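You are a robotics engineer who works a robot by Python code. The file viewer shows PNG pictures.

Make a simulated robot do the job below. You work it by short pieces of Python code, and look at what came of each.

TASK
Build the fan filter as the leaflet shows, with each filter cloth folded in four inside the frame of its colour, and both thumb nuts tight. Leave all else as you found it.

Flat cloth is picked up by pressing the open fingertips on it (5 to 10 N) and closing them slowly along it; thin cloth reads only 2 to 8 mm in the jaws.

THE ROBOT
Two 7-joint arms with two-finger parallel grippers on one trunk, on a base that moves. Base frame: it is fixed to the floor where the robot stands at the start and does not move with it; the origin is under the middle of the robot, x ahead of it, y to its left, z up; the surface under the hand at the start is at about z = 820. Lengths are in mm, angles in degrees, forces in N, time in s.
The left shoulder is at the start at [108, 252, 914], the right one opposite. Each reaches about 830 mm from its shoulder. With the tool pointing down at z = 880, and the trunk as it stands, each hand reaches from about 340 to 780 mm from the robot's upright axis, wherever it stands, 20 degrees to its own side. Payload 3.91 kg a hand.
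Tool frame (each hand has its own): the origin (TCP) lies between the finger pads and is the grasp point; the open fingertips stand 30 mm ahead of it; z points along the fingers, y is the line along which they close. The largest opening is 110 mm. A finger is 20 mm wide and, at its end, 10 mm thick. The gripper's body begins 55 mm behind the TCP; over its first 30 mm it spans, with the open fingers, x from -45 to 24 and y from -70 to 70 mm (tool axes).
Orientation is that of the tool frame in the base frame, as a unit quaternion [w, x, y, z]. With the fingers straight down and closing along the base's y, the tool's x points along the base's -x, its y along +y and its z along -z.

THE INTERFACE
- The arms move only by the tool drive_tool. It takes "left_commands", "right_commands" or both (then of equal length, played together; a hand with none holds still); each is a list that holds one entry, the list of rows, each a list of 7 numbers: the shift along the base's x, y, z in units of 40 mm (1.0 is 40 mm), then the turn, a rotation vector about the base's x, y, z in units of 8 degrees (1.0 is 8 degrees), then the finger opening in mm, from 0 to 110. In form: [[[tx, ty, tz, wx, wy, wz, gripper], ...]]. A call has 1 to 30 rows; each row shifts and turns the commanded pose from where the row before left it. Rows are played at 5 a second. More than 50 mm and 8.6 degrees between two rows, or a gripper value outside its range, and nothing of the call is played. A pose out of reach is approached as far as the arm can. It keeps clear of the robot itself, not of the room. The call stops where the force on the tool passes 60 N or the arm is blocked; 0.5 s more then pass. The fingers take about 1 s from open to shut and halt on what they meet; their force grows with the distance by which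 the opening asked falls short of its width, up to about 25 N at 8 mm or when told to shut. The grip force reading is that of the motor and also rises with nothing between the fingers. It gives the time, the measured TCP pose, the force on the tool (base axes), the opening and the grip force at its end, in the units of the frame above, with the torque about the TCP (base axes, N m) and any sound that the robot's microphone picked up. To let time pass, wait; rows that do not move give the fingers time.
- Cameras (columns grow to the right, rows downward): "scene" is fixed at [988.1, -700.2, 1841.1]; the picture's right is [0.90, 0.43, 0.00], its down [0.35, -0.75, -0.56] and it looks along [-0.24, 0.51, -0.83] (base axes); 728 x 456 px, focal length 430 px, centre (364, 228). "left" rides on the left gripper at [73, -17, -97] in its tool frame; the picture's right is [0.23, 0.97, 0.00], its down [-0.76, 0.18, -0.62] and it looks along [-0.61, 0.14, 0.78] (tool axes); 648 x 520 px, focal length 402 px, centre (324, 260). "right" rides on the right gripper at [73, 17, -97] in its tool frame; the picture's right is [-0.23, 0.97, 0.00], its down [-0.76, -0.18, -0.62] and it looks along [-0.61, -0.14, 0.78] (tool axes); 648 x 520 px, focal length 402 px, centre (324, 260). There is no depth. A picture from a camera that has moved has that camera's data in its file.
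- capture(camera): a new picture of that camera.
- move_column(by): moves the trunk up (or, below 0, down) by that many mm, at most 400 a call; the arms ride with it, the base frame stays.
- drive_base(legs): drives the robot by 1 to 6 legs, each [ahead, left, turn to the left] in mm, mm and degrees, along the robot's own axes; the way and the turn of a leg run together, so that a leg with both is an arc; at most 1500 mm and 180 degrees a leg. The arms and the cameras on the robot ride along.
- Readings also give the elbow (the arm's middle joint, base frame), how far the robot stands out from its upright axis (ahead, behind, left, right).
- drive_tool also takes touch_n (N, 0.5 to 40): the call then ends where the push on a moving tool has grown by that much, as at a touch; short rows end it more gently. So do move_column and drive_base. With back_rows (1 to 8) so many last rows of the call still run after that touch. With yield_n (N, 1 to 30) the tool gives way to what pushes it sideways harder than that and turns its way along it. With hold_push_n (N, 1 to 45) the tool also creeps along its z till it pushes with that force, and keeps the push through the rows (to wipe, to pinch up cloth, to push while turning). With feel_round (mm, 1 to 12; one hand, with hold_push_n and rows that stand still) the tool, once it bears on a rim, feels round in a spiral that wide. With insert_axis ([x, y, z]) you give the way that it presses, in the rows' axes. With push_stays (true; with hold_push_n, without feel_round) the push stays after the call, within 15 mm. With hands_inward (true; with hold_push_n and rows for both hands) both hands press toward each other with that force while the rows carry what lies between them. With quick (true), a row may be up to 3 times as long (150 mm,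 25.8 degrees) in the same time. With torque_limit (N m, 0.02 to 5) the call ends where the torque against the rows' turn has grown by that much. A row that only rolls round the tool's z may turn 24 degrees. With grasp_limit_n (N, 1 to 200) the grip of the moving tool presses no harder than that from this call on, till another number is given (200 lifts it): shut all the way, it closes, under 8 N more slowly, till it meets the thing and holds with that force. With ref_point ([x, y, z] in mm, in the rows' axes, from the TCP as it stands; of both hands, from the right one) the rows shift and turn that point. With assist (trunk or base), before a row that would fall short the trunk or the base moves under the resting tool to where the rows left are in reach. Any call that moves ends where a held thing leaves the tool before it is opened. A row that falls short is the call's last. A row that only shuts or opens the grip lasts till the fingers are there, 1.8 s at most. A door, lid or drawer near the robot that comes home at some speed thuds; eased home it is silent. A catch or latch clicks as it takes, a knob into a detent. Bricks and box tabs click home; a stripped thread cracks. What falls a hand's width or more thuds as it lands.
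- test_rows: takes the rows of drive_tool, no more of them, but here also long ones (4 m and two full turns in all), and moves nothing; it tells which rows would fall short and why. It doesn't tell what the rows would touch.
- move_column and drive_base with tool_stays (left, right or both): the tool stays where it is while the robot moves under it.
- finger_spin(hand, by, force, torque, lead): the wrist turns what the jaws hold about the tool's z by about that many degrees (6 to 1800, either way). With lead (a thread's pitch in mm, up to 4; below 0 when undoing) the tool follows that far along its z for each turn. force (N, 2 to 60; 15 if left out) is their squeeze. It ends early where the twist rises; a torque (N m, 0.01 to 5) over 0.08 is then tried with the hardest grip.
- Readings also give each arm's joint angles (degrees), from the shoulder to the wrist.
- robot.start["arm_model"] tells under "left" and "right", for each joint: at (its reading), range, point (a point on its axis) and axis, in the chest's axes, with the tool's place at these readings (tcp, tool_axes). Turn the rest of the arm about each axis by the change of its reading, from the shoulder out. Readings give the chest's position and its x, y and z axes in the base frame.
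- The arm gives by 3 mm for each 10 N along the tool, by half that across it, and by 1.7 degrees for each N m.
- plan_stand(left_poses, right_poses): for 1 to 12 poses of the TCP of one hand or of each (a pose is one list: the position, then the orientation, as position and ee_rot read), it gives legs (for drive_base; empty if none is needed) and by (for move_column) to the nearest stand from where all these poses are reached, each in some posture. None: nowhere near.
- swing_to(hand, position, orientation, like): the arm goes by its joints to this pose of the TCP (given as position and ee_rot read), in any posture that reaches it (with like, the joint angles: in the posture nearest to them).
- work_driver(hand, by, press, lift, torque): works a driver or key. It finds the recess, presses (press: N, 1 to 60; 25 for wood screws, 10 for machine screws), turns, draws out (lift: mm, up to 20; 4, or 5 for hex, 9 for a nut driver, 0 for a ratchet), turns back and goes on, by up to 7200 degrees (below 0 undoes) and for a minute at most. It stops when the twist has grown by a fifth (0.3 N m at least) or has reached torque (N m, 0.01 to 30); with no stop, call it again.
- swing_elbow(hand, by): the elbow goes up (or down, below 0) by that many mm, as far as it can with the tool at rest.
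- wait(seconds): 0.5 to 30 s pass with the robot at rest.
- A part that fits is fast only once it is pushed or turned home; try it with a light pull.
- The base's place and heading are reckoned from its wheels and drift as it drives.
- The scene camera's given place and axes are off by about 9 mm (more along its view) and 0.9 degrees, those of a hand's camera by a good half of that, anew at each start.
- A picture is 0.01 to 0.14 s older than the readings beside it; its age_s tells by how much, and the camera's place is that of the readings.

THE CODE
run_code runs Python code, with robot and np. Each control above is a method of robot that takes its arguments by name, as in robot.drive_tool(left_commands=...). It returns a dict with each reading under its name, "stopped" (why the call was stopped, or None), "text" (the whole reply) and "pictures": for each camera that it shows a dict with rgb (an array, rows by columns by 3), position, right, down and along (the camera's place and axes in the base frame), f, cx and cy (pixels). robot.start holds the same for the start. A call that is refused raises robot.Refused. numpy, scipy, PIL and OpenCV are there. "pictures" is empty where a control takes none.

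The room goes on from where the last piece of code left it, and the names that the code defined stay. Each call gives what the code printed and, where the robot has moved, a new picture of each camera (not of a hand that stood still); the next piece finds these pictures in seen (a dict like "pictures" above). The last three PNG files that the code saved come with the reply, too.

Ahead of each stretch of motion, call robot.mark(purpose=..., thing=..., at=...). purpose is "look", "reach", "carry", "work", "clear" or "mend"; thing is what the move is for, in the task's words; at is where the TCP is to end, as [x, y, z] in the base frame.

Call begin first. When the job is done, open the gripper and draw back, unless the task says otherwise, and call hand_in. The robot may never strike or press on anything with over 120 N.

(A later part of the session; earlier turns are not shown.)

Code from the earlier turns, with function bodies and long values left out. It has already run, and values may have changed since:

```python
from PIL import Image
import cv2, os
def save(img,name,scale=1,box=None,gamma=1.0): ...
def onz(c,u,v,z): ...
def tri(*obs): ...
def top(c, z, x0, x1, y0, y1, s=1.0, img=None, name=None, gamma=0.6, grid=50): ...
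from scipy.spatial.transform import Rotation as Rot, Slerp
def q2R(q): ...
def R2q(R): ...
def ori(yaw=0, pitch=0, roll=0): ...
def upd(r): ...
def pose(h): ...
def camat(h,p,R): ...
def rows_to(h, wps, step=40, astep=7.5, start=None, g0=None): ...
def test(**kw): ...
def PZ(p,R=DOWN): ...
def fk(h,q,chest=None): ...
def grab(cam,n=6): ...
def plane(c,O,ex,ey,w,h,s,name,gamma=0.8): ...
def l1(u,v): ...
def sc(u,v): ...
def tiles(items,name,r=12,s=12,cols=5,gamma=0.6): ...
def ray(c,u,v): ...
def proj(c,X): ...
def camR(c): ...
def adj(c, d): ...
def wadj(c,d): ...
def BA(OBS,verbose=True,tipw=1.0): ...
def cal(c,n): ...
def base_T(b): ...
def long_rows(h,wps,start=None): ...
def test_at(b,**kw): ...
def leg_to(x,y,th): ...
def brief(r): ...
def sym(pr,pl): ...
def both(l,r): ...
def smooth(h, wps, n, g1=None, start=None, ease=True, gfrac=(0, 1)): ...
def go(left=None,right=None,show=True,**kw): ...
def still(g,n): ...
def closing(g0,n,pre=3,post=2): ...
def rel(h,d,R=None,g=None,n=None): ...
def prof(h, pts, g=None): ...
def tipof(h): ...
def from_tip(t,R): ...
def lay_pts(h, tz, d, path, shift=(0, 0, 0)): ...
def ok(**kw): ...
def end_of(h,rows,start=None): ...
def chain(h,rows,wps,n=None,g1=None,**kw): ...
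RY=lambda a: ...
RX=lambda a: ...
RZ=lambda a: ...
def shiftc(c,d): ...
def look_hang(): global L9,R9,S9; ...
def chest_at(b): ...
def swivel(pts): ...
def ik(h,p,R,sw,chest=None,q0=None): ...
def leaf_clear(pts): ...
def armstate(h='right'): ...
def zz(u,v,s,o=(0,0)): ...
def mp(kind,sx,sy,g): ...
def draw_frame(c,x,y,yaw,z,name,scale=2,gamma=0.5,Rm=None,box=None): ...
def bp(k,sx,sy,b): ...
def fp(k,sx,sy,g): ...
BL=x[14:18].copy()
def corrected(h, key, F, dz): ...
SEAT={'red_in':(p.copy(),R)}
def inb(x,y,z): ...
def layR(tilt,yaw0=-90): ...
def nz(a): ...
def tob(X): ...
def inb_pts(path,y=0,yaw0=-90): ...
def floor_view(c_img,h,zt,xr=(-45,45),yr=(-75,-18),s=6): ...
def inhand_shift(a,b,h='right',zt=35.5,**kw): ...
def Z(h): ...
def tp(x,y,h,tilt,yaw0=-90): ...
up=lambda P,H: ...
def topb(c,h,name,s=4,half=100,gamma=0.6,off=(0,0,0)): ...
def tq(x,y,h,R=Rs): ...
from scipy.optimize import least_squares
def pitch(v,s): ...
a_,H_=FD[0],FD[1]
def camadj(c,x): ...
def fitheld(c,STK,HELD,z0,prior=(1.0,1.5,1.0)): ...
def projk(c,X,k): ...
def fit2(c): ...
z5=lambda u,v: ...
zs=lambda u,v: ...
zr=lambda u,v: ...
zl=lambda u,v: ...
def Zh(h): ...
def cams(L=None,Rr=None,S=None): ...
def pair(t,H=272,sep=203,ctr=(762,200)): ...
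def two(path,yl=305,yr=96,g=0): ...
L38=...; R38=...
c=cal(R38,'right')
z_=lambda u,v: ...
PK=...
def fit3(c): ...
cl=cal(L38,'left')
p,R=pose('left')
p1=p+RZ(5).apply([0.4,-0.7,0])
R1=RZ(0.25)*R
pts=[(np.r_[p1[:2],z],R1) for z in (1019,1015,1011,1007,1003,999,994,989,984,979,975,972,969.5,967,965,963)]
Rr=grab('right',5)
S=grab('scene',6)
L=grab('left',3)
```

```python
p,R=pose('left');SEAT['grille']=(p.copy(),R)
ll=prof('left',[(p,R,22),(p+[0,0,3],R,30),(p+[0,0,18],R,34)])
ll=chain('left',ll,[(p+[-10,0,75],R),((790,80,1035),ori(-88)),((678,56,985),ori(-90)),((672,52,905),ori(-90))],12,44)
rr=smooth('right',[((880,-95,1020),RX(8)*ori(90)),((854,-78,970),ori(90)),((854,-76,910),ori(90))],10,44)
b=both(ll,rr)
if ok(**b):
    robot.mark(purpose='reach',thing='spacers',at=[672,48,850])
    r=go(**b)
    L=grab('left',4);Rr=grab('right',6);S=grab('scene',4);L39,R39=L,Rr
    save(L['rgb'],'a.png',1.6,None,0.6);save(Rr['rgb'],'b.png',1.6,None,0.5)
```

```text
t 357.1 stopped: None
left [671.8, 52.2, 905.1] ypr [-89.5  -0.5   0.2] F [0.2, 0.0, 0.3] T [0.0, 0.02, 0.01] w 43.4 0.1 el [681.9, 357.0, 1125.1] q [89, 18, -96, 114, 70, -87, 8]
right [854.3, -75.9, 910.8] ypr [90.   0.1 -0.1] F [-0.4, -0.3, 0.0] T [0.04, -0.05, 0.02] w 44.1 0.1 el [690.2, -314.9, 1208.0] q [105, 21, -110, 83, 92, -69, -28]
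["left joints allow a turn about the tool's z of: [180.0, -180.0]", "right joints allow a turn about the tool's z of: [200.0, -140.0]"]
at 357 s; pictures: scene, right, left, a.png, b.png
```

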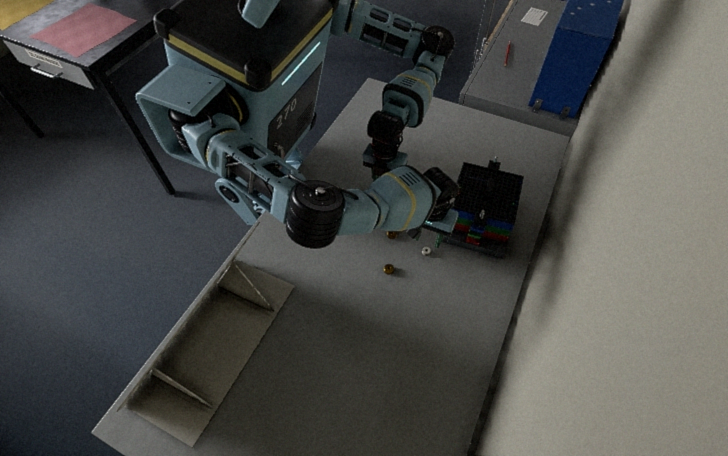

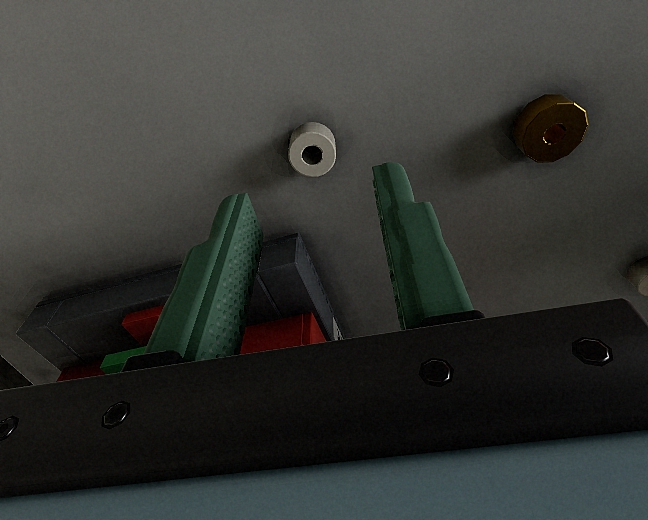

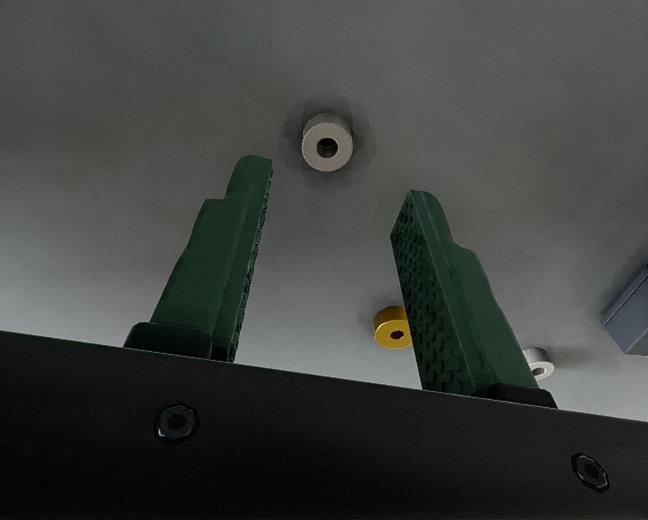

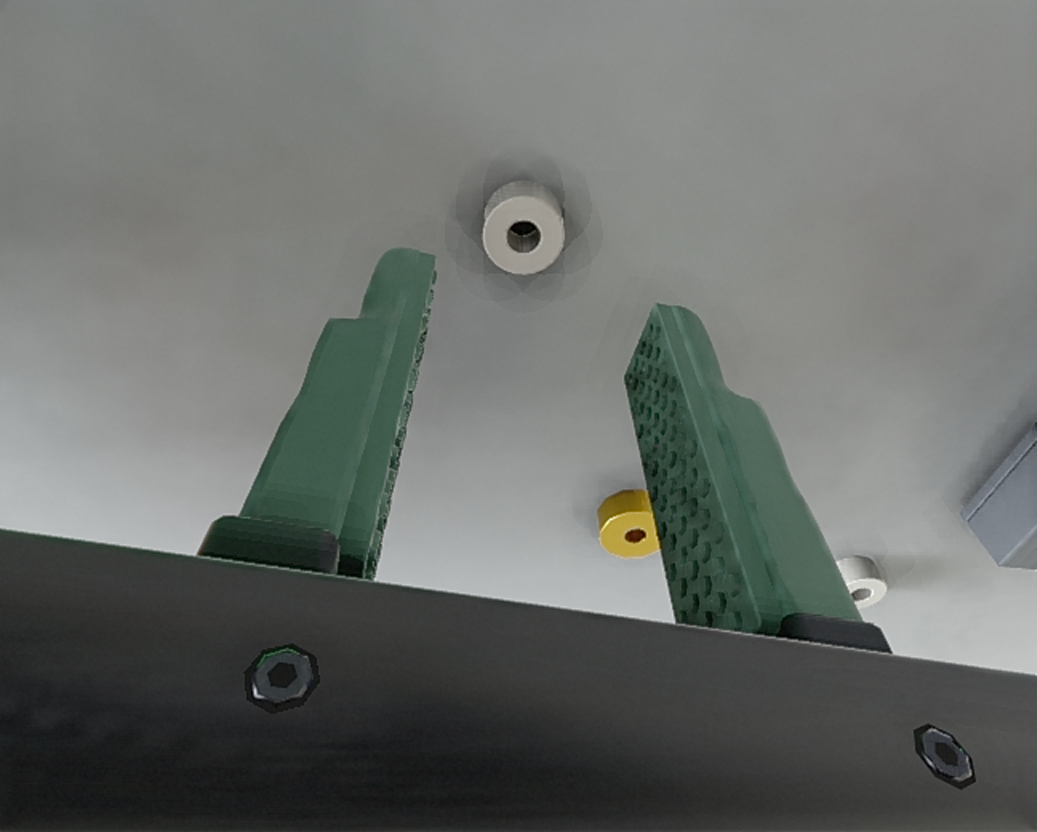

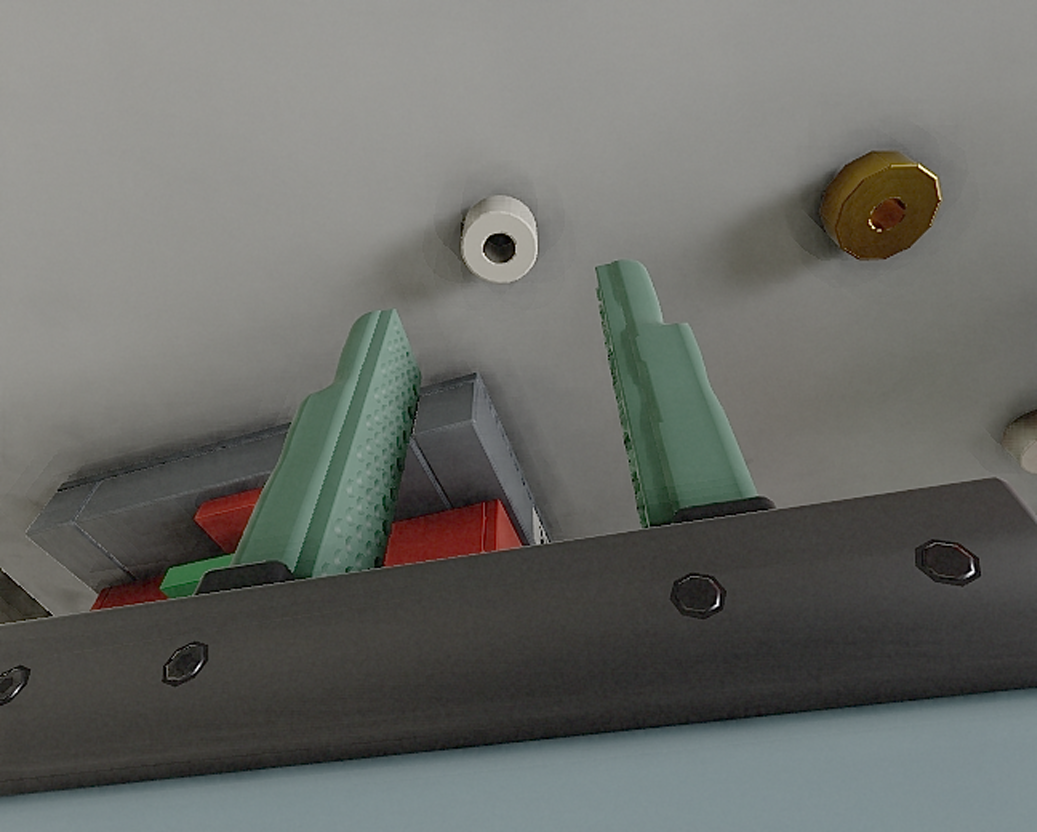

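```python
from scipy.ndimage import map_coordinates,gaussian_filter
def ring_edges(c,X,rad,angs,span=1.6,axis=None,ch=None):
    g=np.asarray(c['rgb'],np.float32);g=g.mean(2) if ch is None else g@np.array(ch,np.float32)
    g=np.log(gaussian_filter(g,.6)+6);Q=Rot.identity() if axis is None else axis
    out=[];ds=np.linspace(-span,span,41)
    for a in angs:
        P=X+Q.apply(np.outer(rad+ds,[np.cos(a),np.sin(a),0]));uv=proj(c,P)
        v=map_coordinates(g,[uv[:,1],uv[:,0]],order=3 if False else 1);d=np.abs(v[4:]-v[:-4]);i=np.argmax(d)
        w=np.clip(d-0.6*d[i],0,None);w[np.abs(np.arange(len(d))-i)>6]=0;k=(w*np.arange(len(d))).sum()/w.sum()+2
        out.append((np.interp(k,np.arange(41),uv[:,0]),np.interp(k,np.arange(41),uv[:,1]),d[i]))
    return np.array(out)
def ring_fit(c,X0,rad,z=None,angs=None,name=None,span=1.6,it=3,ch=None):
    angs=np.linspace(0,2*np.pi,36,endpoint=False) if angs is None else np.radians(angs)
    X=np.array(X0,float)
    for _ in range(it):
        E=ring_edges(c,X,rad,angs,span,ch=ch);E=E[E[:,2]>0.3*np.median(E[:,2])]
        def res(x):
            zz_=x[2] if z is None else z;r_=rad if z is None else x[2]
            return np.array([np.linalg.norm(onz(c,u,v,zz_)[:2]-x[:2])-r_ for u,v,_ in E])
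        s=least_squares(res,np.r_[X[:2],X[2] if z is None else rad],loss='soft_l1',f_scale=.15)
        if z is None: X=s.x.copy()
        else: X=np.r_[s.x[:2],z];rad=s.x[2]
    if name:
        u,v=proj(c,X);h=45;u0,v0=int(u)-h,int(v)-h
        im=np.pad(np.asarray(c['rgb'],np.float32),((60,60),(60,60),(0,0)))[v0+60:v0+60+2*h,u0+60:u0+60+2*h]
        im=cv2.resize((255*(im/im.max())**.6).astype(np.uint8),None,fx=7,fy=7,interpolation=cv2.INTER_CUBIC)
        for uu,vv,_ in E: cv2.circle(im,(int((uu-u0+.5)*7),int((vv-v0+.5)*7)),2,(255,0,255),-1)
        q=(proj(c,X+rad*np.array([[np.cos(a),np.sin(a),0] for a in np.linspace(0,2*np.pi,60)]))-[u0,v0]+.5)*7
        cv2.polylines(im,[q.astype(np.int32)],False,(0,255,255),1,cv2.LINE_AA);Image.fromarray(im).save(name)
    return X.round(2),round(float(rad),2),round(float(np.median(np.abs(s.fun))),2)
cl=cal(L39,'left');cr=cal(R39,'right')
Xl=onz(cl,*zz(524,236,1.6),829.5);Xr=onz(cr,*zz(499,248,1.6),834.6)
print(ring_fit(cl,Xl,10.8,829.5,name='a.png'),ring_fit(cl,Xl,4.4,829.5))
print(ring_fit(cr,Xr,10.8,834.6,name='b.png'),ring_fit(cr,Xr,4.4,834.6))
Xn=onz(cr,*zz(888,214,1.6),836);print(ring_fit(cr,Xn,14.5,836,name='c.png',span=2.5),onz(cl,*zz(635,535,1.6),831))
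```

```text
(array([671.03,  50.27, 829.5 ]), 10.93, 0.06) (array([671.09,  50.1 , 829.5 ]), 4.32, 0.04)
(array([856.46, -75.35, 834.6 ]), 11.03, 0.16) (array([856.55, -75.2 , 834.6 ]), 4.45, 0.06)
(array([750.18, -61.73, 836.  ]), 13.25, 0.13) [740.73254668 -54.81929656 831.        ]
at 357 s; pictures: a.png, b.png, c.png
```

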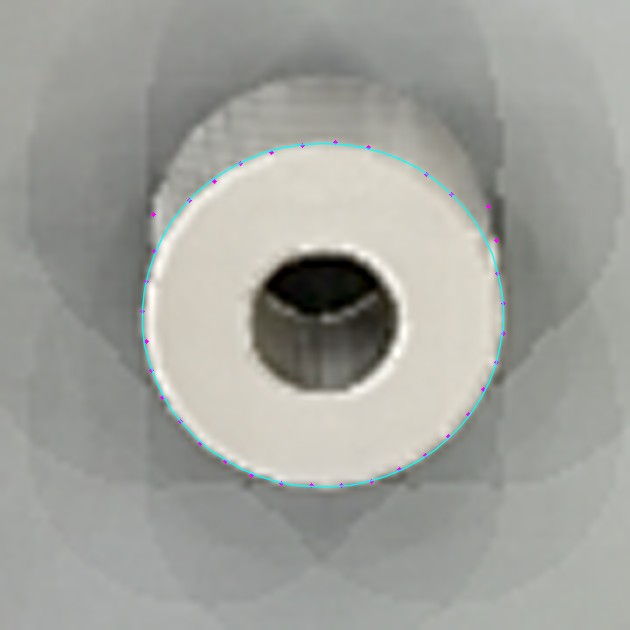

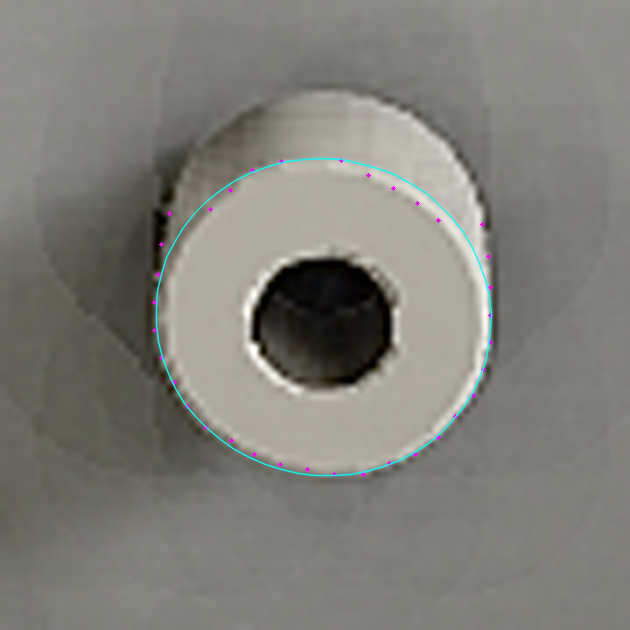

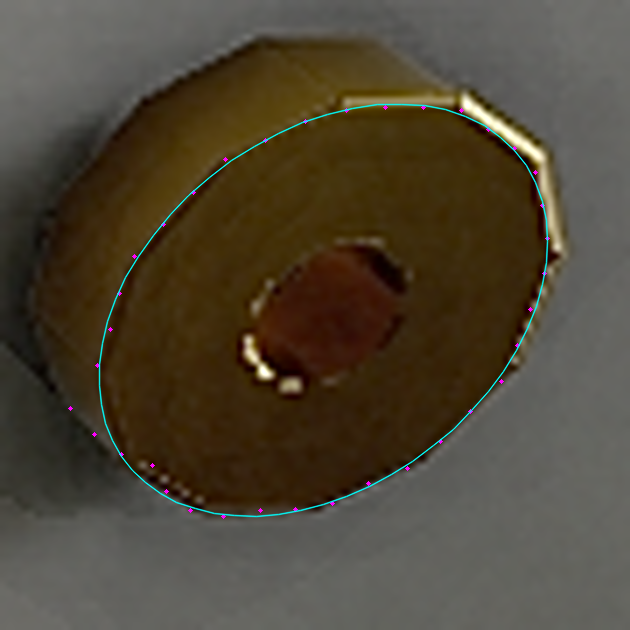

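```python
ll=smooth('left',[((671.1,50.2,885),ori(-90)),((671.1,50.2,851),ori(-90))],5,34)
rr=smooth('right',[((856.5,-75.3,890),ori(90)),((856.5,-75.3,856.5),ori(90))],5,34)
b=both(ll,rr)
if ok(**b):
    r=go(**b)
    L=grab('left',4);Rr=grab('right',6);L40,R40=L,Rr
    c2l=cal(L,'left');c2r=cal(Rr,'right')
    for nm,c1,c2,X in[('a',cl,c2l,(671.1,50.15,829.5)),('b',cr,c2r,(856.55,-75.2,834.6))]:
        f=ring_fit(c2,X,4.4,X[2],name=nm+'.png');print(f)
        T=tri((c1,*proj(c1,X)),(c2,*proj(c2,f[0])));print('top',T)
        p,R=pose('left' if nm=='a' else 'right');print('in tool',R.inv().apply(T[0]-p).round(2))
```

```text
t 358.7 stopped: None
left [671.4, 50.3, 850.8] ypr [-90.2  -0.    0. ] F [0.2, -0.2, 0.3] T [0.03, 0.03, 0.01] w 34.0 0.2 el [670.9, 354.0, 1097.0] q [84, 18, -100, 109, 65, -82, 5]
right [856.3, -75.3, 856.1] ypr [90.   0.1  0.1] F [0.0, 0.0, -0.4] T [0.02, -0.01, 0.01] w 34.0 0.1 el [689.9, -300.1, 1176.9] q [99, 18, -112, 77, 90, -65, -30]
["left joints allow a turn about the tool's z of: [180.0, -190.0]", "right joints allow a turn about the tool's z of: [200.0, -140.0]"]
(array([671.4,  50.7, 829.5]), 4.47, 0.05)
top (array([671.54429803,  49.2544807 , 827.28445082]), [array([0.5, 0. ]), array([-0.7, -0. ])])
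in tool [-1.05  0.15 23.52]
(array([856.85, -74.06, 834.6 ]), 4.57, 0.04)
top (array([855.76744393, -77.67442639, 840.45325568]), [array([-0.,  0.]), array([ 0., -0.])])
in tool [ 2.4   0.51 15.64]
at 359 s; pictures: scene, right, left, a.png, b.png
```

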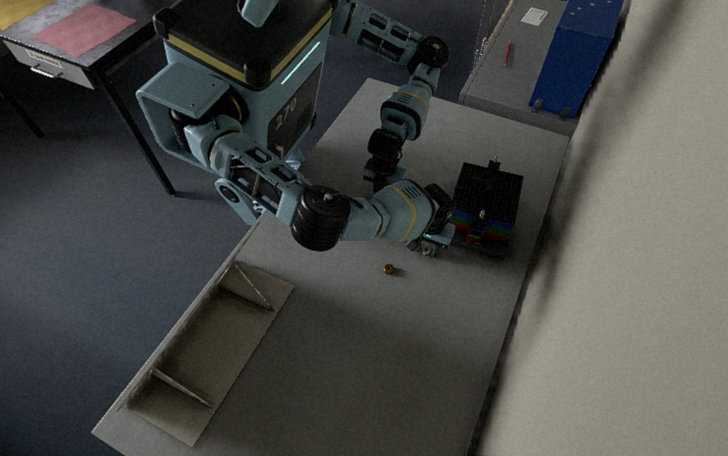

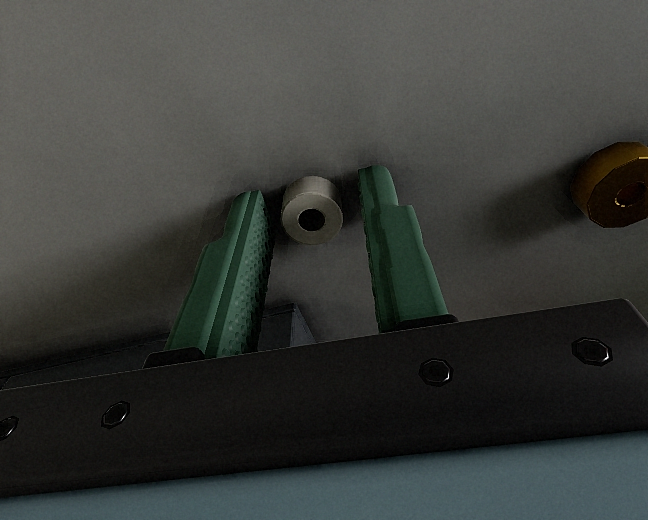

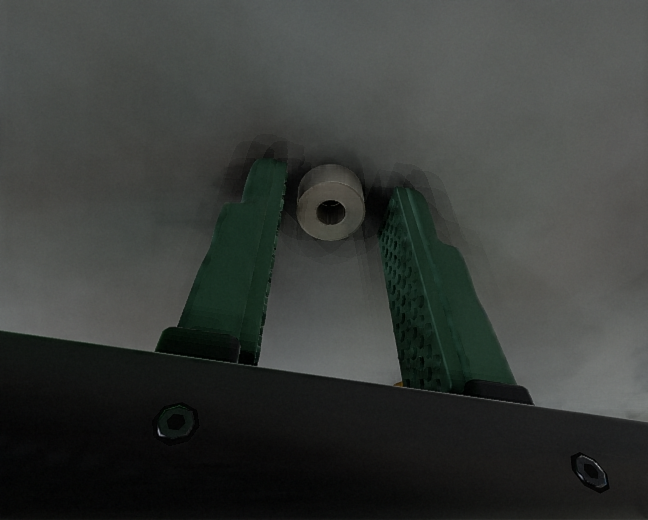

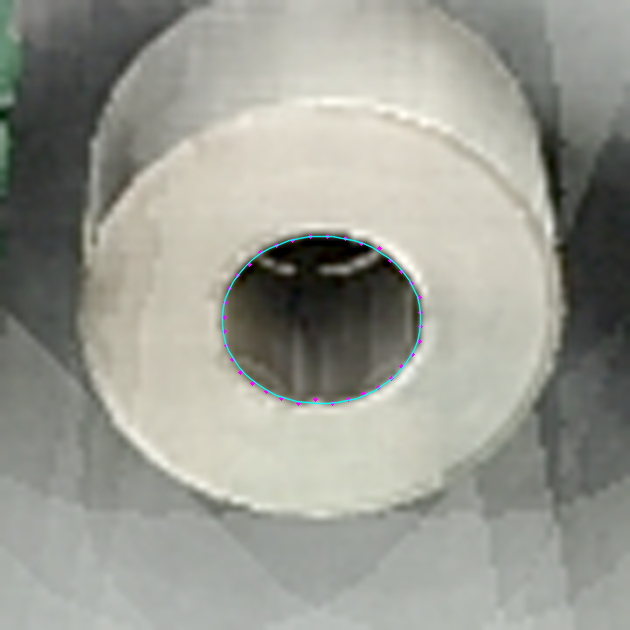

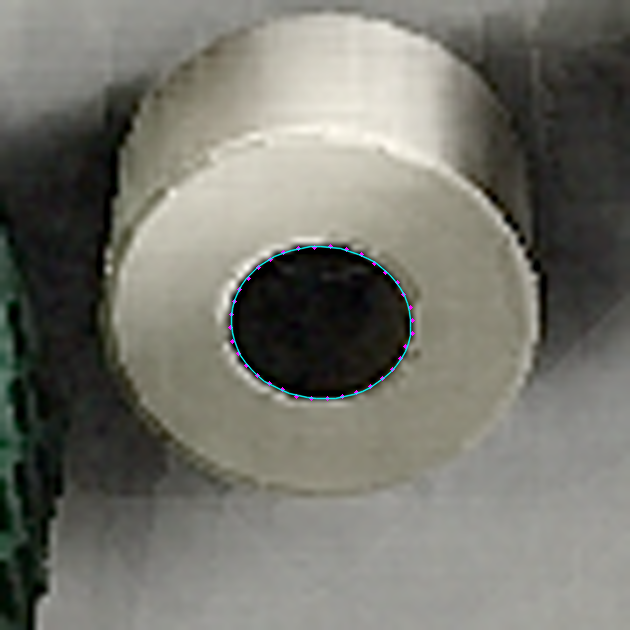

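```python
r=go(left=still(0,1),right=still(0,1))
L=grab('left',4);Rr=grab('right',6);L41,R41=L,Rr
def toolcam(c,h):
    p,R=pose(h);c2=dict(c);F=RX(180)   # tool frame flipped so that z is up
    Q=F*R.inv();c2['position']=Q.apply(np.array(c['position'])-p)
    for k in('right','down','along'): c2[k]=Q.apply(c[k])
    return c2
for nm,h,c in[('a','left',cal(L,'left')),('b','right',cal(Rr,'right'))]:
    ct=toolcam(c,h)
    print(h,ct['position'].round(1))
    print(ring_fit(ct,(0,0,-21),4.45,-21),ring_fit(ct,(0,0,-21),10.9,None,angs=np.r_[np.arange(-50,51,10),np.arange(130,231,10)],name=nm+'.png',span=1.2))
```

```text
t 359.5 stopped: None
left [671.5, 50.3, 850.9] ypr [-90.2  -0.    0. ] F [0.0, -0.3, 0.2] T [0.04, 0.0, 0.0] w 20.0 25.0 el [670.9, 354.0, 1097.0] q [84, 18, -100, 109, 65, -82, 5]
right [856.3, -75.4, 856.0] ypr [90.   0.1  0.1] F [-0.2, -0.2, -0.6] T [0.04, -0.02, 0.0] w 20.2 25.1 el [689.9, -300.9, 1176.9] q [99, 18, -112, 77, 90, -65, -30]
['left_mean force: [0.08, -0.31, 0.25]', 'right_mean force: [-0.1, -0.19, -0.36]', "left joints allow a turn about the tool's z of: [180.0, -190.0]", "right joints allow a turn about the tool's z of: [200.0, -140.0]"]
left [67.8 17.1 85.7]
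(array([  0.9 ,  -1.46, -21.  ]), 4.41, 0.08) (array([  0.41,  -1.22, -21.56]), 10.9, 0.14)
right [ 73.1 -21.6  99.2]
(array([ -1.17,  -0.6 , -21.  ]), 4.64, 0.06) (array([ -1.53,  -0.58, -21.49]), 10.9, 0.16)
at 360 s; pictures: scene, right, left, a.png, b.png
```

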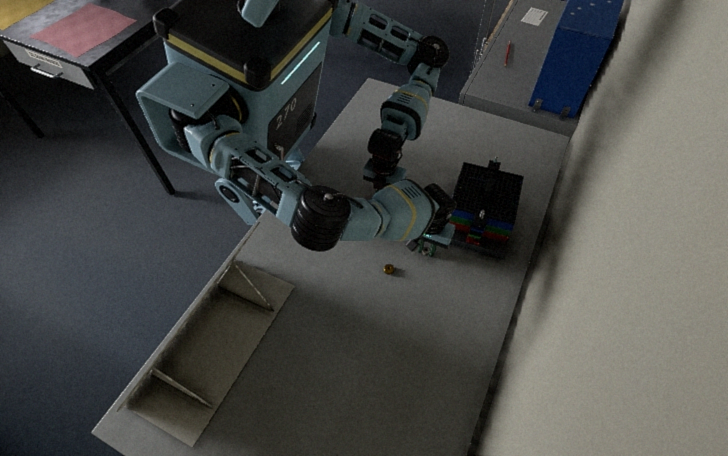

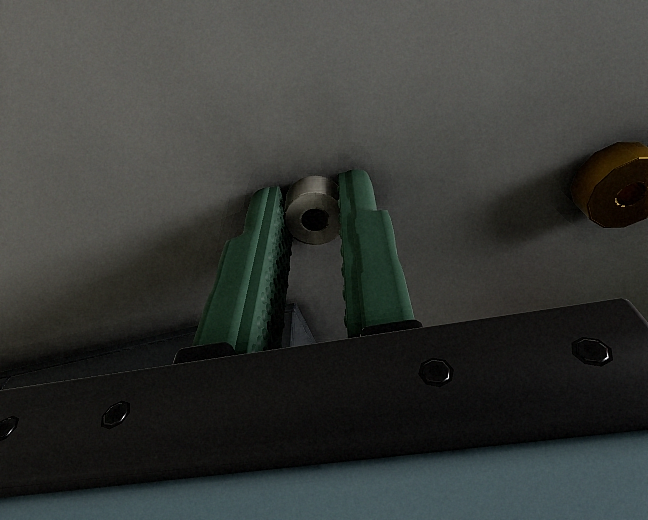

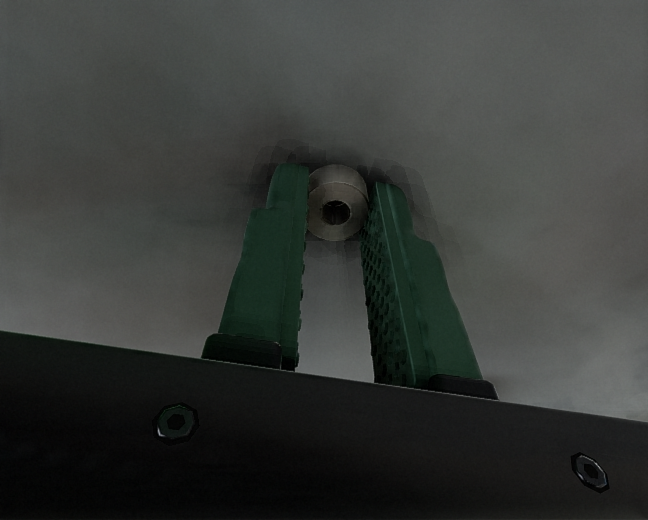

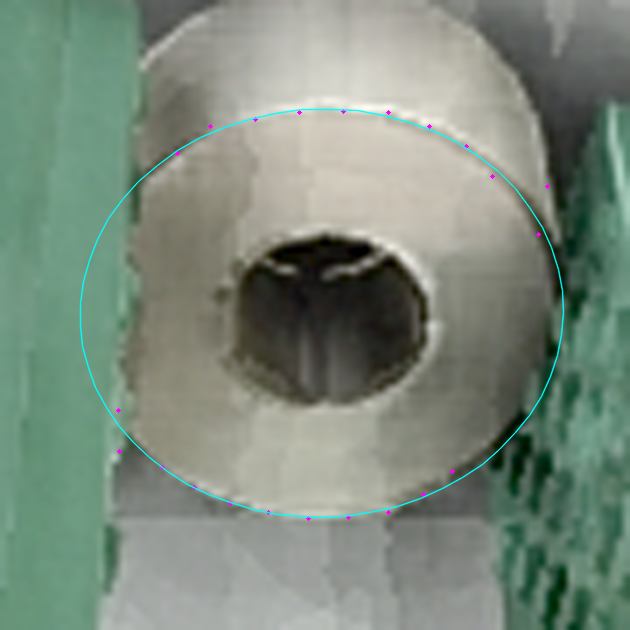

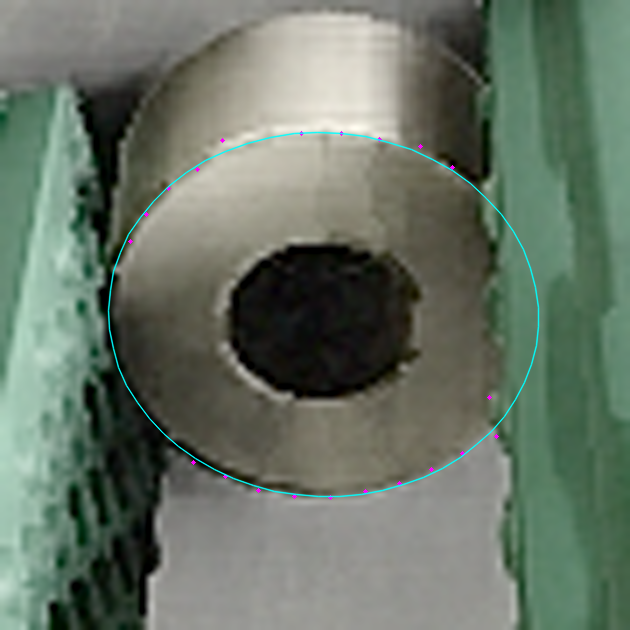

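```python
INH={'left':np.array([0.7,1.4,21.3]),'right':np.array([-1.3,0.6,21.3])}   # top centre, tool axes
pl,Rl=pose('left');pr,Rq=pose('right');RL,RR=ori(-85),ori(95)
SL=np.array([938.8,195.9]);SR=np.array([960.5,0.3])
hl=np.r_[SL-RL.apply(INH['left'])[:2],1024];hr=np.r_[SR-RR.apply(INH['right'])[:2],1029]
ll=prof('left',[(pl+[0,0,5],Rl),(pl+[0,0,20],Rl)],0)
ll=chain('left',ll,[(pl+[10,10,130],Rl),((780,150,1060),RL),(hl+[-25,0,35],RL),(hl,RL)],13,0)
rr=prof('right',[(pr+[0,0,5],Rq),(pr+[0,0,20],Rq)],0)
rr=chain('right',rr,[(pr+[0,-5,150],Rq),((900,-60,1065),RR),(hr+[-10,-8,25],RR),(hr,RR)],13,0)
b=both(ll,rr)
if ok(**b):
    robot.mark(purpose='carry',thing='spacers',at=[939,196,966])
    r=go(**b)
    L=grab('left',4);Rr=grab('right',6);L42,R42=L,Rr
    save(L['rgb'],'a.png',4,(220,40,460,270),0.6);save(Rr['rgb'],'b.png',4,(200,50,440,280),0.5)
```

```text
t 363.1 stopped: None
left [936.8, 194.7, 1024.2] ypr [-85.1  -0.2   0.2] F [-0.2, -0.1, -0.1] T [0.03, -0.03, 0.01] w 20.0 24.8 el [690.1, 381.1, 1206.1] q [102, 22, -85, 65, 85, -92, -42]
right [960.6, -1.2, 1029.2] ypr [94.8 -0.2  0. ] F [-0.5, -0.2, 0.0] T [0.04, -0.06, 0.0] w 20.2 25.1 el [698.9, -163.1, 1235.0] q [109, -5, -103, 33, 102, -86, -58]
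["left joints allow a turn about the tool's z of: [130.0, -210.0]", "right joints allow a turn about the tool's z of: [230.0, -110.0]"]
at 363 s; pictures: scene, right, left, a.png, b.png
```

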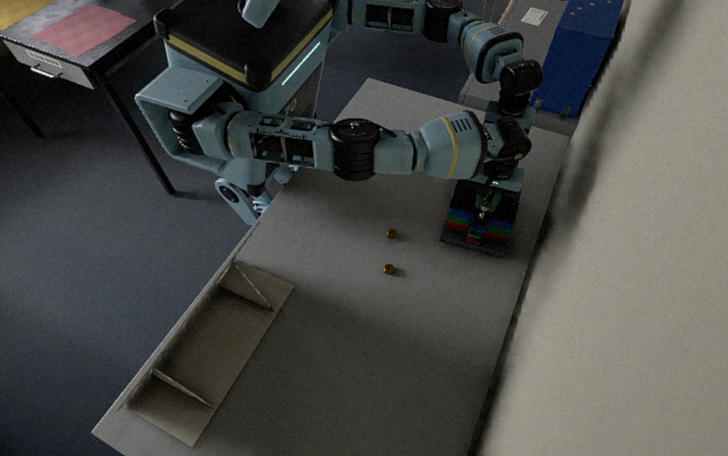

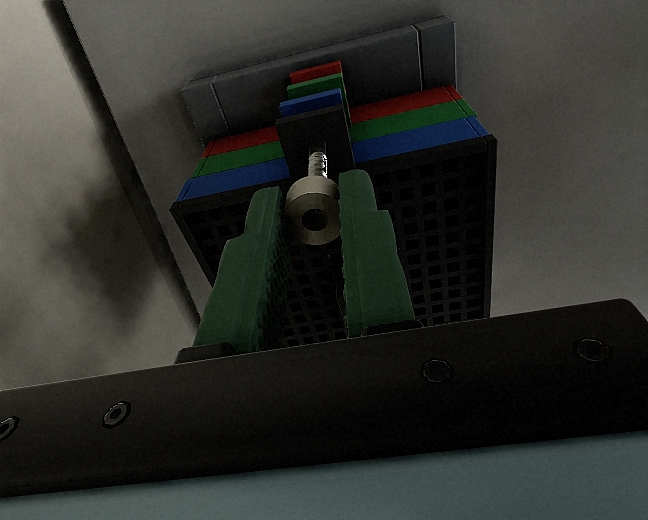

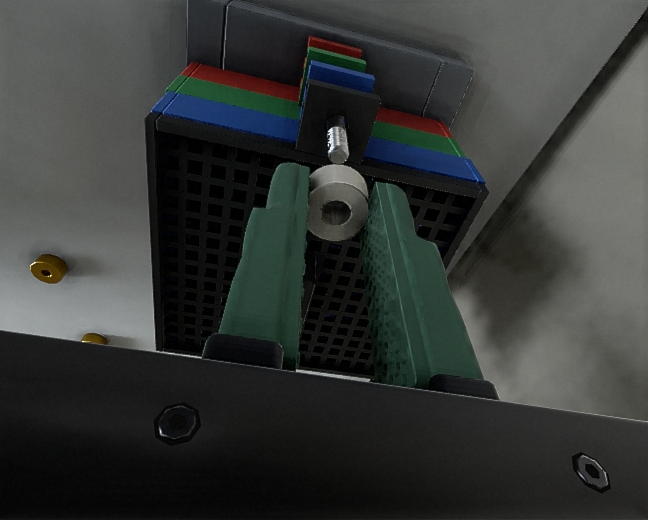

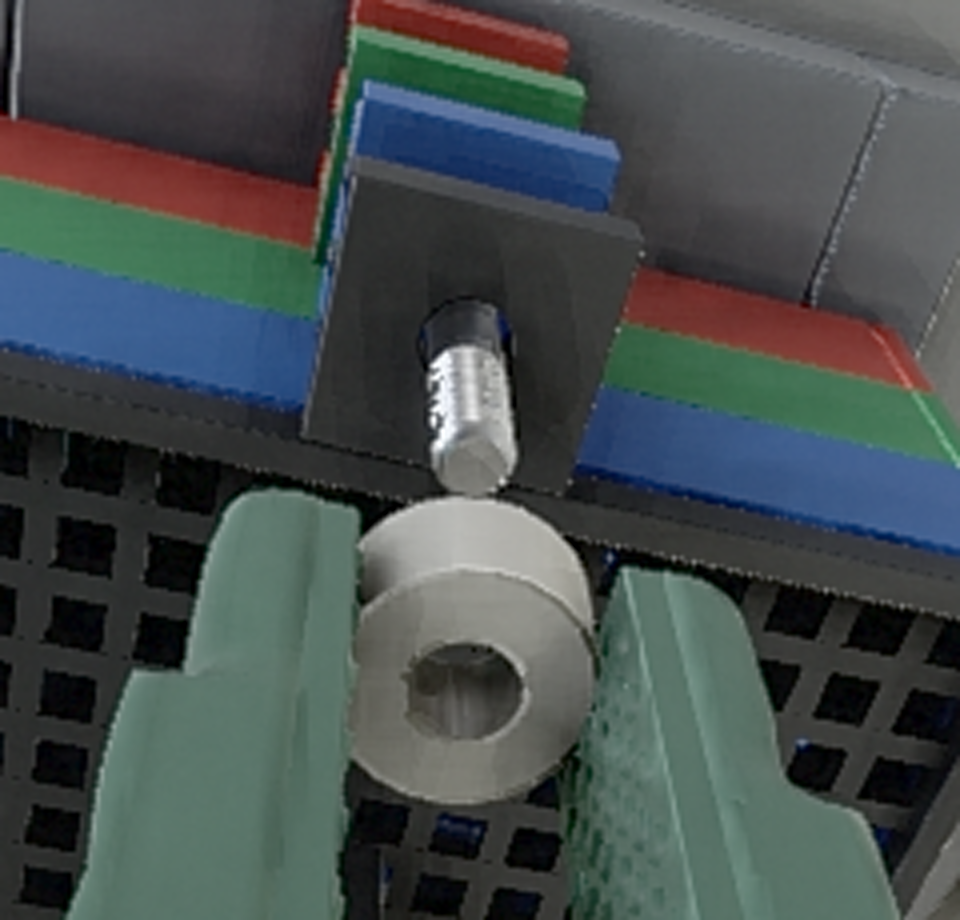

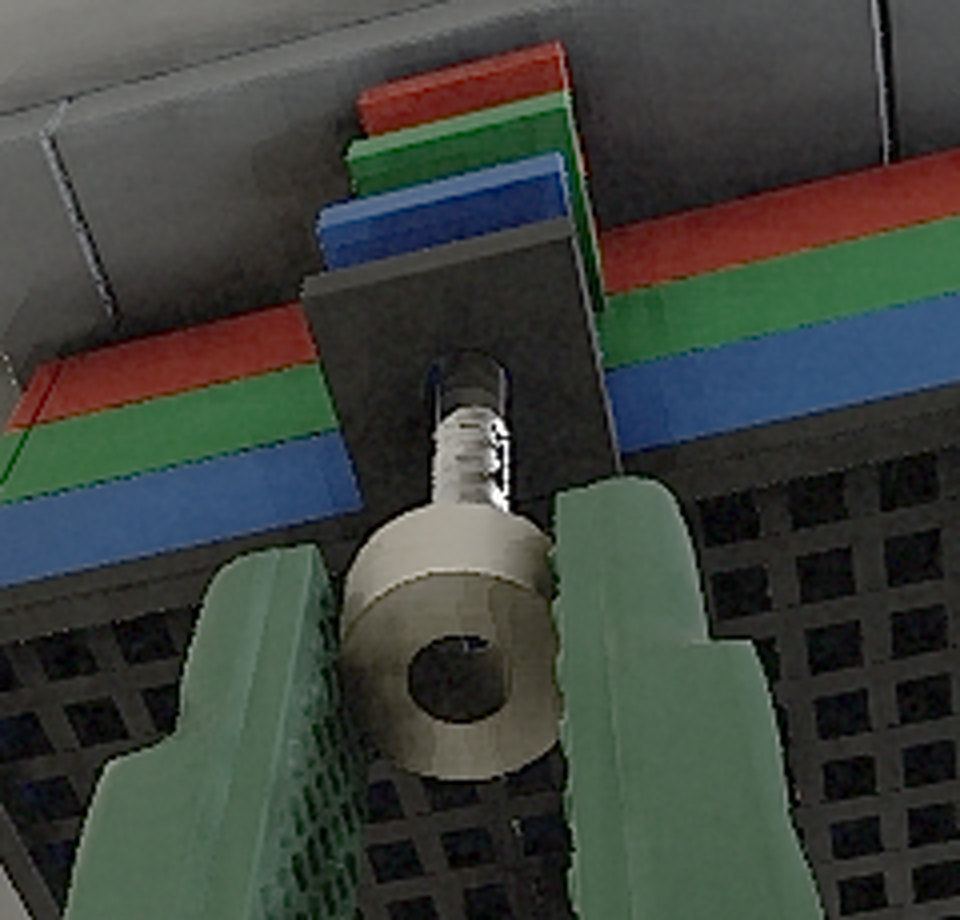

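```python
cl=cal(L42,'left');cr=cal(R42,'right')
zl=lambda u,v:zz(u,v,4,(220,40));zr=lambda u,v:zz(u,v,4,(200,50))
PL=[('Gnl',145,119),('Gfl',489,191),('Gnr',157,350.5),('e1',*zl(353,176)),('e2',*zl(643,246)),('tip',*zl(472,465)),('rb n',192,62),('rb f',441,121),('e3',*zl(303,436))]
PR=[('Gfr',170,208),('Gnr',497,141),('e1',*zr(303,297)),('e2',*zr(572,237)),('hole',*zr(467,390)),('rb f',211,141),('rb n',452,84),('thr',*zr(470,432)),('gb n',467,99)]
tiles([(cl,u,v,n) for n,u,v in PL]+[(cr,u,v,n) for n,u,v in PR],'a.png',r=11,s=10,cols=6,gamma=0.5)
print([(n,round(u,1),round(v,1)) for n,u,v in PL+PR])
```

```text
[('Gnl', 145, 119), ('Gfl', 489, 191), ('Gnr', 157, 350.5), ('e1', 307.9, 83.6), ('e2', 380.4, 101.1), ('tip', 337.6, 155.9), ('rb n', 192, 62), ('rb f', 441, 121), ('e3', 295.4, 148.6), ('Gfr', 170, 208), ('Gnr', 497, 141), ('e1', 275.4, 123.9), ('e2', 342.6, 108.9), ('hole', 316.4, 147.1), ('rb f', 211, 141), ('rb n', 452, 84), ('thr', 317.1, 157.6), ('gb n', 467, 99)]
at 363 s; pictures: a.png
```

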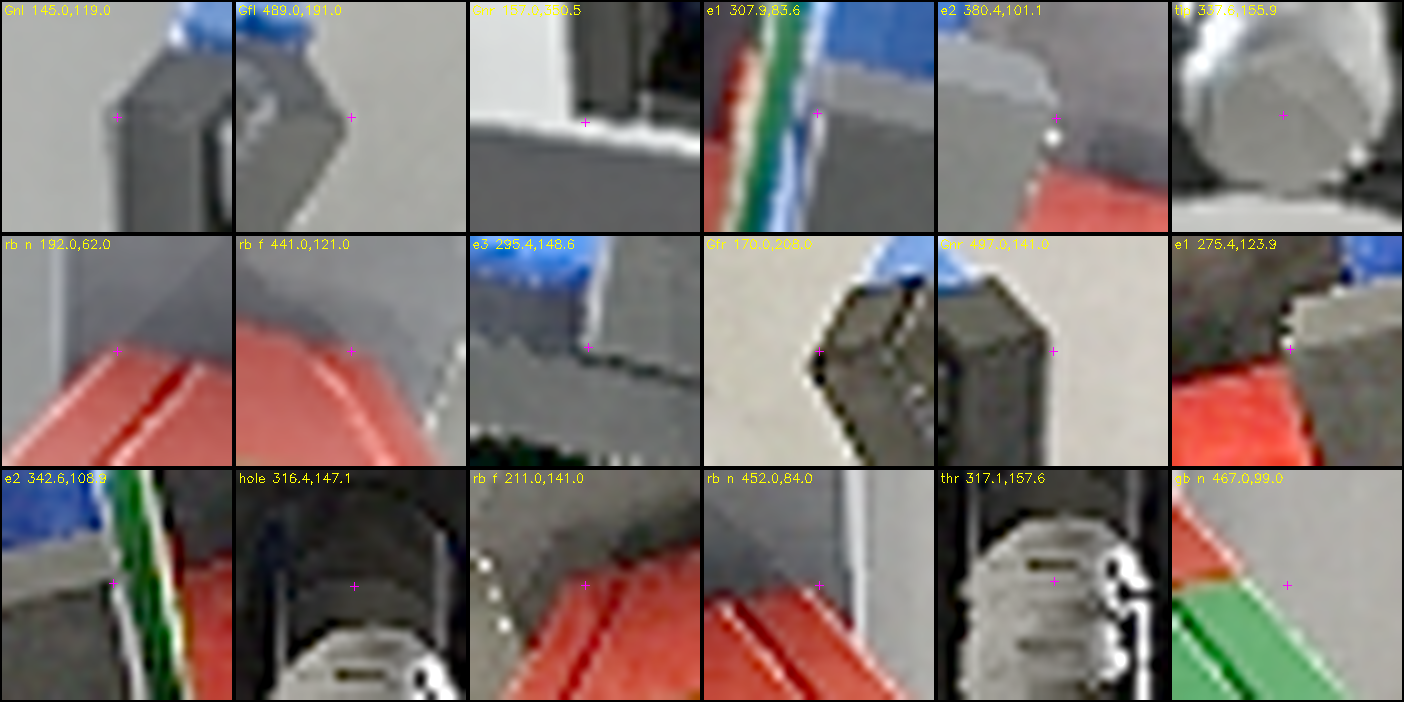

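```python
GT=82.8+7.3;ew=16.1;el=113.0
def stackfit(c,pts,z0,yaw=5.0):
    def res(x):
        Q=Rot.from_rotvec(np.radians(x[3:6]))*RZ(yaw);o=[]
        for P,u,v,sg,k in pts:
            P=np.array(P,float)+([x[6],x[7],0] if k=='G' else [x[8],x[9],0] if k=='R' else 0)
            o+=list((proj(c,Q.apply(P)+x[:3])-[u,v])/sg)
        return np.r_[o,x[3:6]/[.6,.6,1.5],x[6:10]/.6]
    s=least_squares(res,np.r_[947.5,99,z0,0,0,0,0,0,0,0]);Q=Rot.from_rotvec(np.radians(s.x[3:6]))*RZ(yaw)
    print('pose',s.x.round(2),'res',s.fun[:2*len(pts)].round(1));return lambda P:Q.apply(P)+s.x[:3]
FL=stackfit(cl,[((-a_,a_,GT),144.6,119.2,.5,'G'),((a_,a_,GT),488.9,191.6,.5,'G'),((-ew,el,GT),307.9,83.7,.5,'G'),((ew,el,GT),380.6,101.0,.5,'G'),((0,98.17,123),338,156.4,.4,'S'),((-a_,a_,0),191.7,61.3,.7,'R'),((a_,a_,0),442.8,121.8,.7,'R'),((-ew,a_,GT),295,149.2,.7,'G'),((0,98.17,GT),336.2,124.3,.8,'S')],843)
FR=stackfit(cr,[((a_,-a_,GT),168.9,209.6,.5,'G'),((-a_,-a_,GT),496.6,139.5,.5,'G'),((ew,-el,GT),275.2,123.8,.5,'G'),((-ew,-el,GT),342.5,108.7,.5,'G'),((0,-98.17,GT),317.2,145,.6,'S'),((a_,-a_,0),209.5,140.3,.7,'R'),((-a_,-a_,0),451.5,83.9,.7,'R')],848)
for h,F,sy,c in[('left',FL,1,cl),('right',FR,-1,cr)]:
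    ct=toolcam(c,h);f=ring_fit(ct,(INH[h][0],-INH[h][1],-21.3),4.45,-21.3);print(f)
    p,R=pose(h);T=F([0,sy*98.17,123]);B=p+R.apply([f[0][0],-f[0][1],33.3])
    print(h,'tip',T.round(2),'spacer bottom',B.round(2),'need',(T-B).round(2),'ear top',F([0,sy*98.17,GT])[2].round(1))
print([ (z,proj(cr,FR([0,-98.17,z])).round(1)) for z in(100,102,104)])
```

```text
pose [945.92  99.15 843.76  -0.35   0.83   0.     0.64  -0.82  -0.72   0.27] res [ 0.4 -1.7 -0.2 -0.9 -0.6  0.3  0.6  0.6  0.4  0.3 -0.5  1.   1.4 -0.3 -0.6  1.2 -1.2 -0.2]
pose [952.02  95.83 856.85   0.18  -0.32  -0.03   0.73   0.87  -0.53  -0.27] res [ 0.7 -1.5  0.2 -0.2 -2.3  1.6  1.7 -0.8 -0.   0.5 -0.2  0.4 -0.4  0. ]
(array([  0.66,  -1.24, -21.3 ]), 4.56, 0.05)
left tip [939.15 197.7  966.27] spacer bottom [938.07 195.56 990.91] need [  1.08   2.14 -24.63] ear top 933.4
(array([ -1.32,  -0.25, -21.3 ]), 4.57, 0.06)
right tip [959.83  -2.35 979.6 ] spacer bottom [960.24   0.   995.9 ] need [ -0.42  -2.35 -16.3 ] ear top 946.7
[(100, array([316.9, 153.9])), (102, array([316.8, 155.7])), (104, array([316.7, 157.6]))]
at 363 s; pictures: none, as the robot has not moved
```

```python
pl,Rl=pose('left');pr,Rq=pose('right')
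tl=pl[:2]+[1.1,2.0];tr=pr[:2]+[-0.4,-2.2]
ll=prof('left',[(np.r_[tl,z],RL) for z in (1019,1012,1006)],0);rr=prof('right',[(np.r_[tr,z],RR) for z in (1026,1022,1019)],0)
r=go(left=ll,right=rr,show=False)
pl,Rl=pose('left');pr,Rq=pose('right');print(pl,pr,tl,tr)
ll=prof('left',[(np.r_[tl,z],RL) for z in (1003,1000.5,998,995.5,993,990.5)],0);rr=prof('right',[(np.r_[tr,z],RR) for z in (1016,1013.5,1011,1008.5,1006,1003.5)],0)
r=go(left=ll,right=rr,touch_n=3)
L=grab('left',3);Rr=grab('right',5)
save(L['rgb'],'a.png',4,(240,90,440,270),0.6);save(Rr['rgb'],'b.png',4,(220,100,420,280),0.5)
```

```text
[ 938.5  196.9 1006.7] [ 960.6   -3.1 1018.6] [937.9 196.7] [960.2  -3.4]
t 365.3 stopped: stopped in row 3 (left hand): the force on the tool changed by as much as was asked; the commanded pose now lies on the row's line, as far along as the tool got
left [937.6, 196.9, 1000.7] ypr [-85.1  -0.2   0.2] F [-0.3, 0.2, 0.4] T [0.0, -0.03, 0.0] w 20.0 24.4 el [688.9, 380.9, 1194.2] q [100, 22, -85, 64, 84, -90, -43]
right [960.8, -3.4, 1015.5] ypr [94.8  0.3  0.2] F [-0.1, 0.5, -0.8] T [-0.06, -0.01, 0.0] w 20.2 24.9 el [698.9, -166.0, 1227.1] q [108, -5, -102, 33, 102, -85, -58]
["left joints allow a turn about the tool's z of: [130.0, -210.0]", "right joints allow a turn about the tool's z of: [230.0, -110.0]", "stopped in row 3 (left hand): the force on the tool changed by as much as was asked; the commanded pose now lies on the row's line, as far along as the tool got"]
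at 365 s; pictures: scene, right, left, a.png, b.png
```

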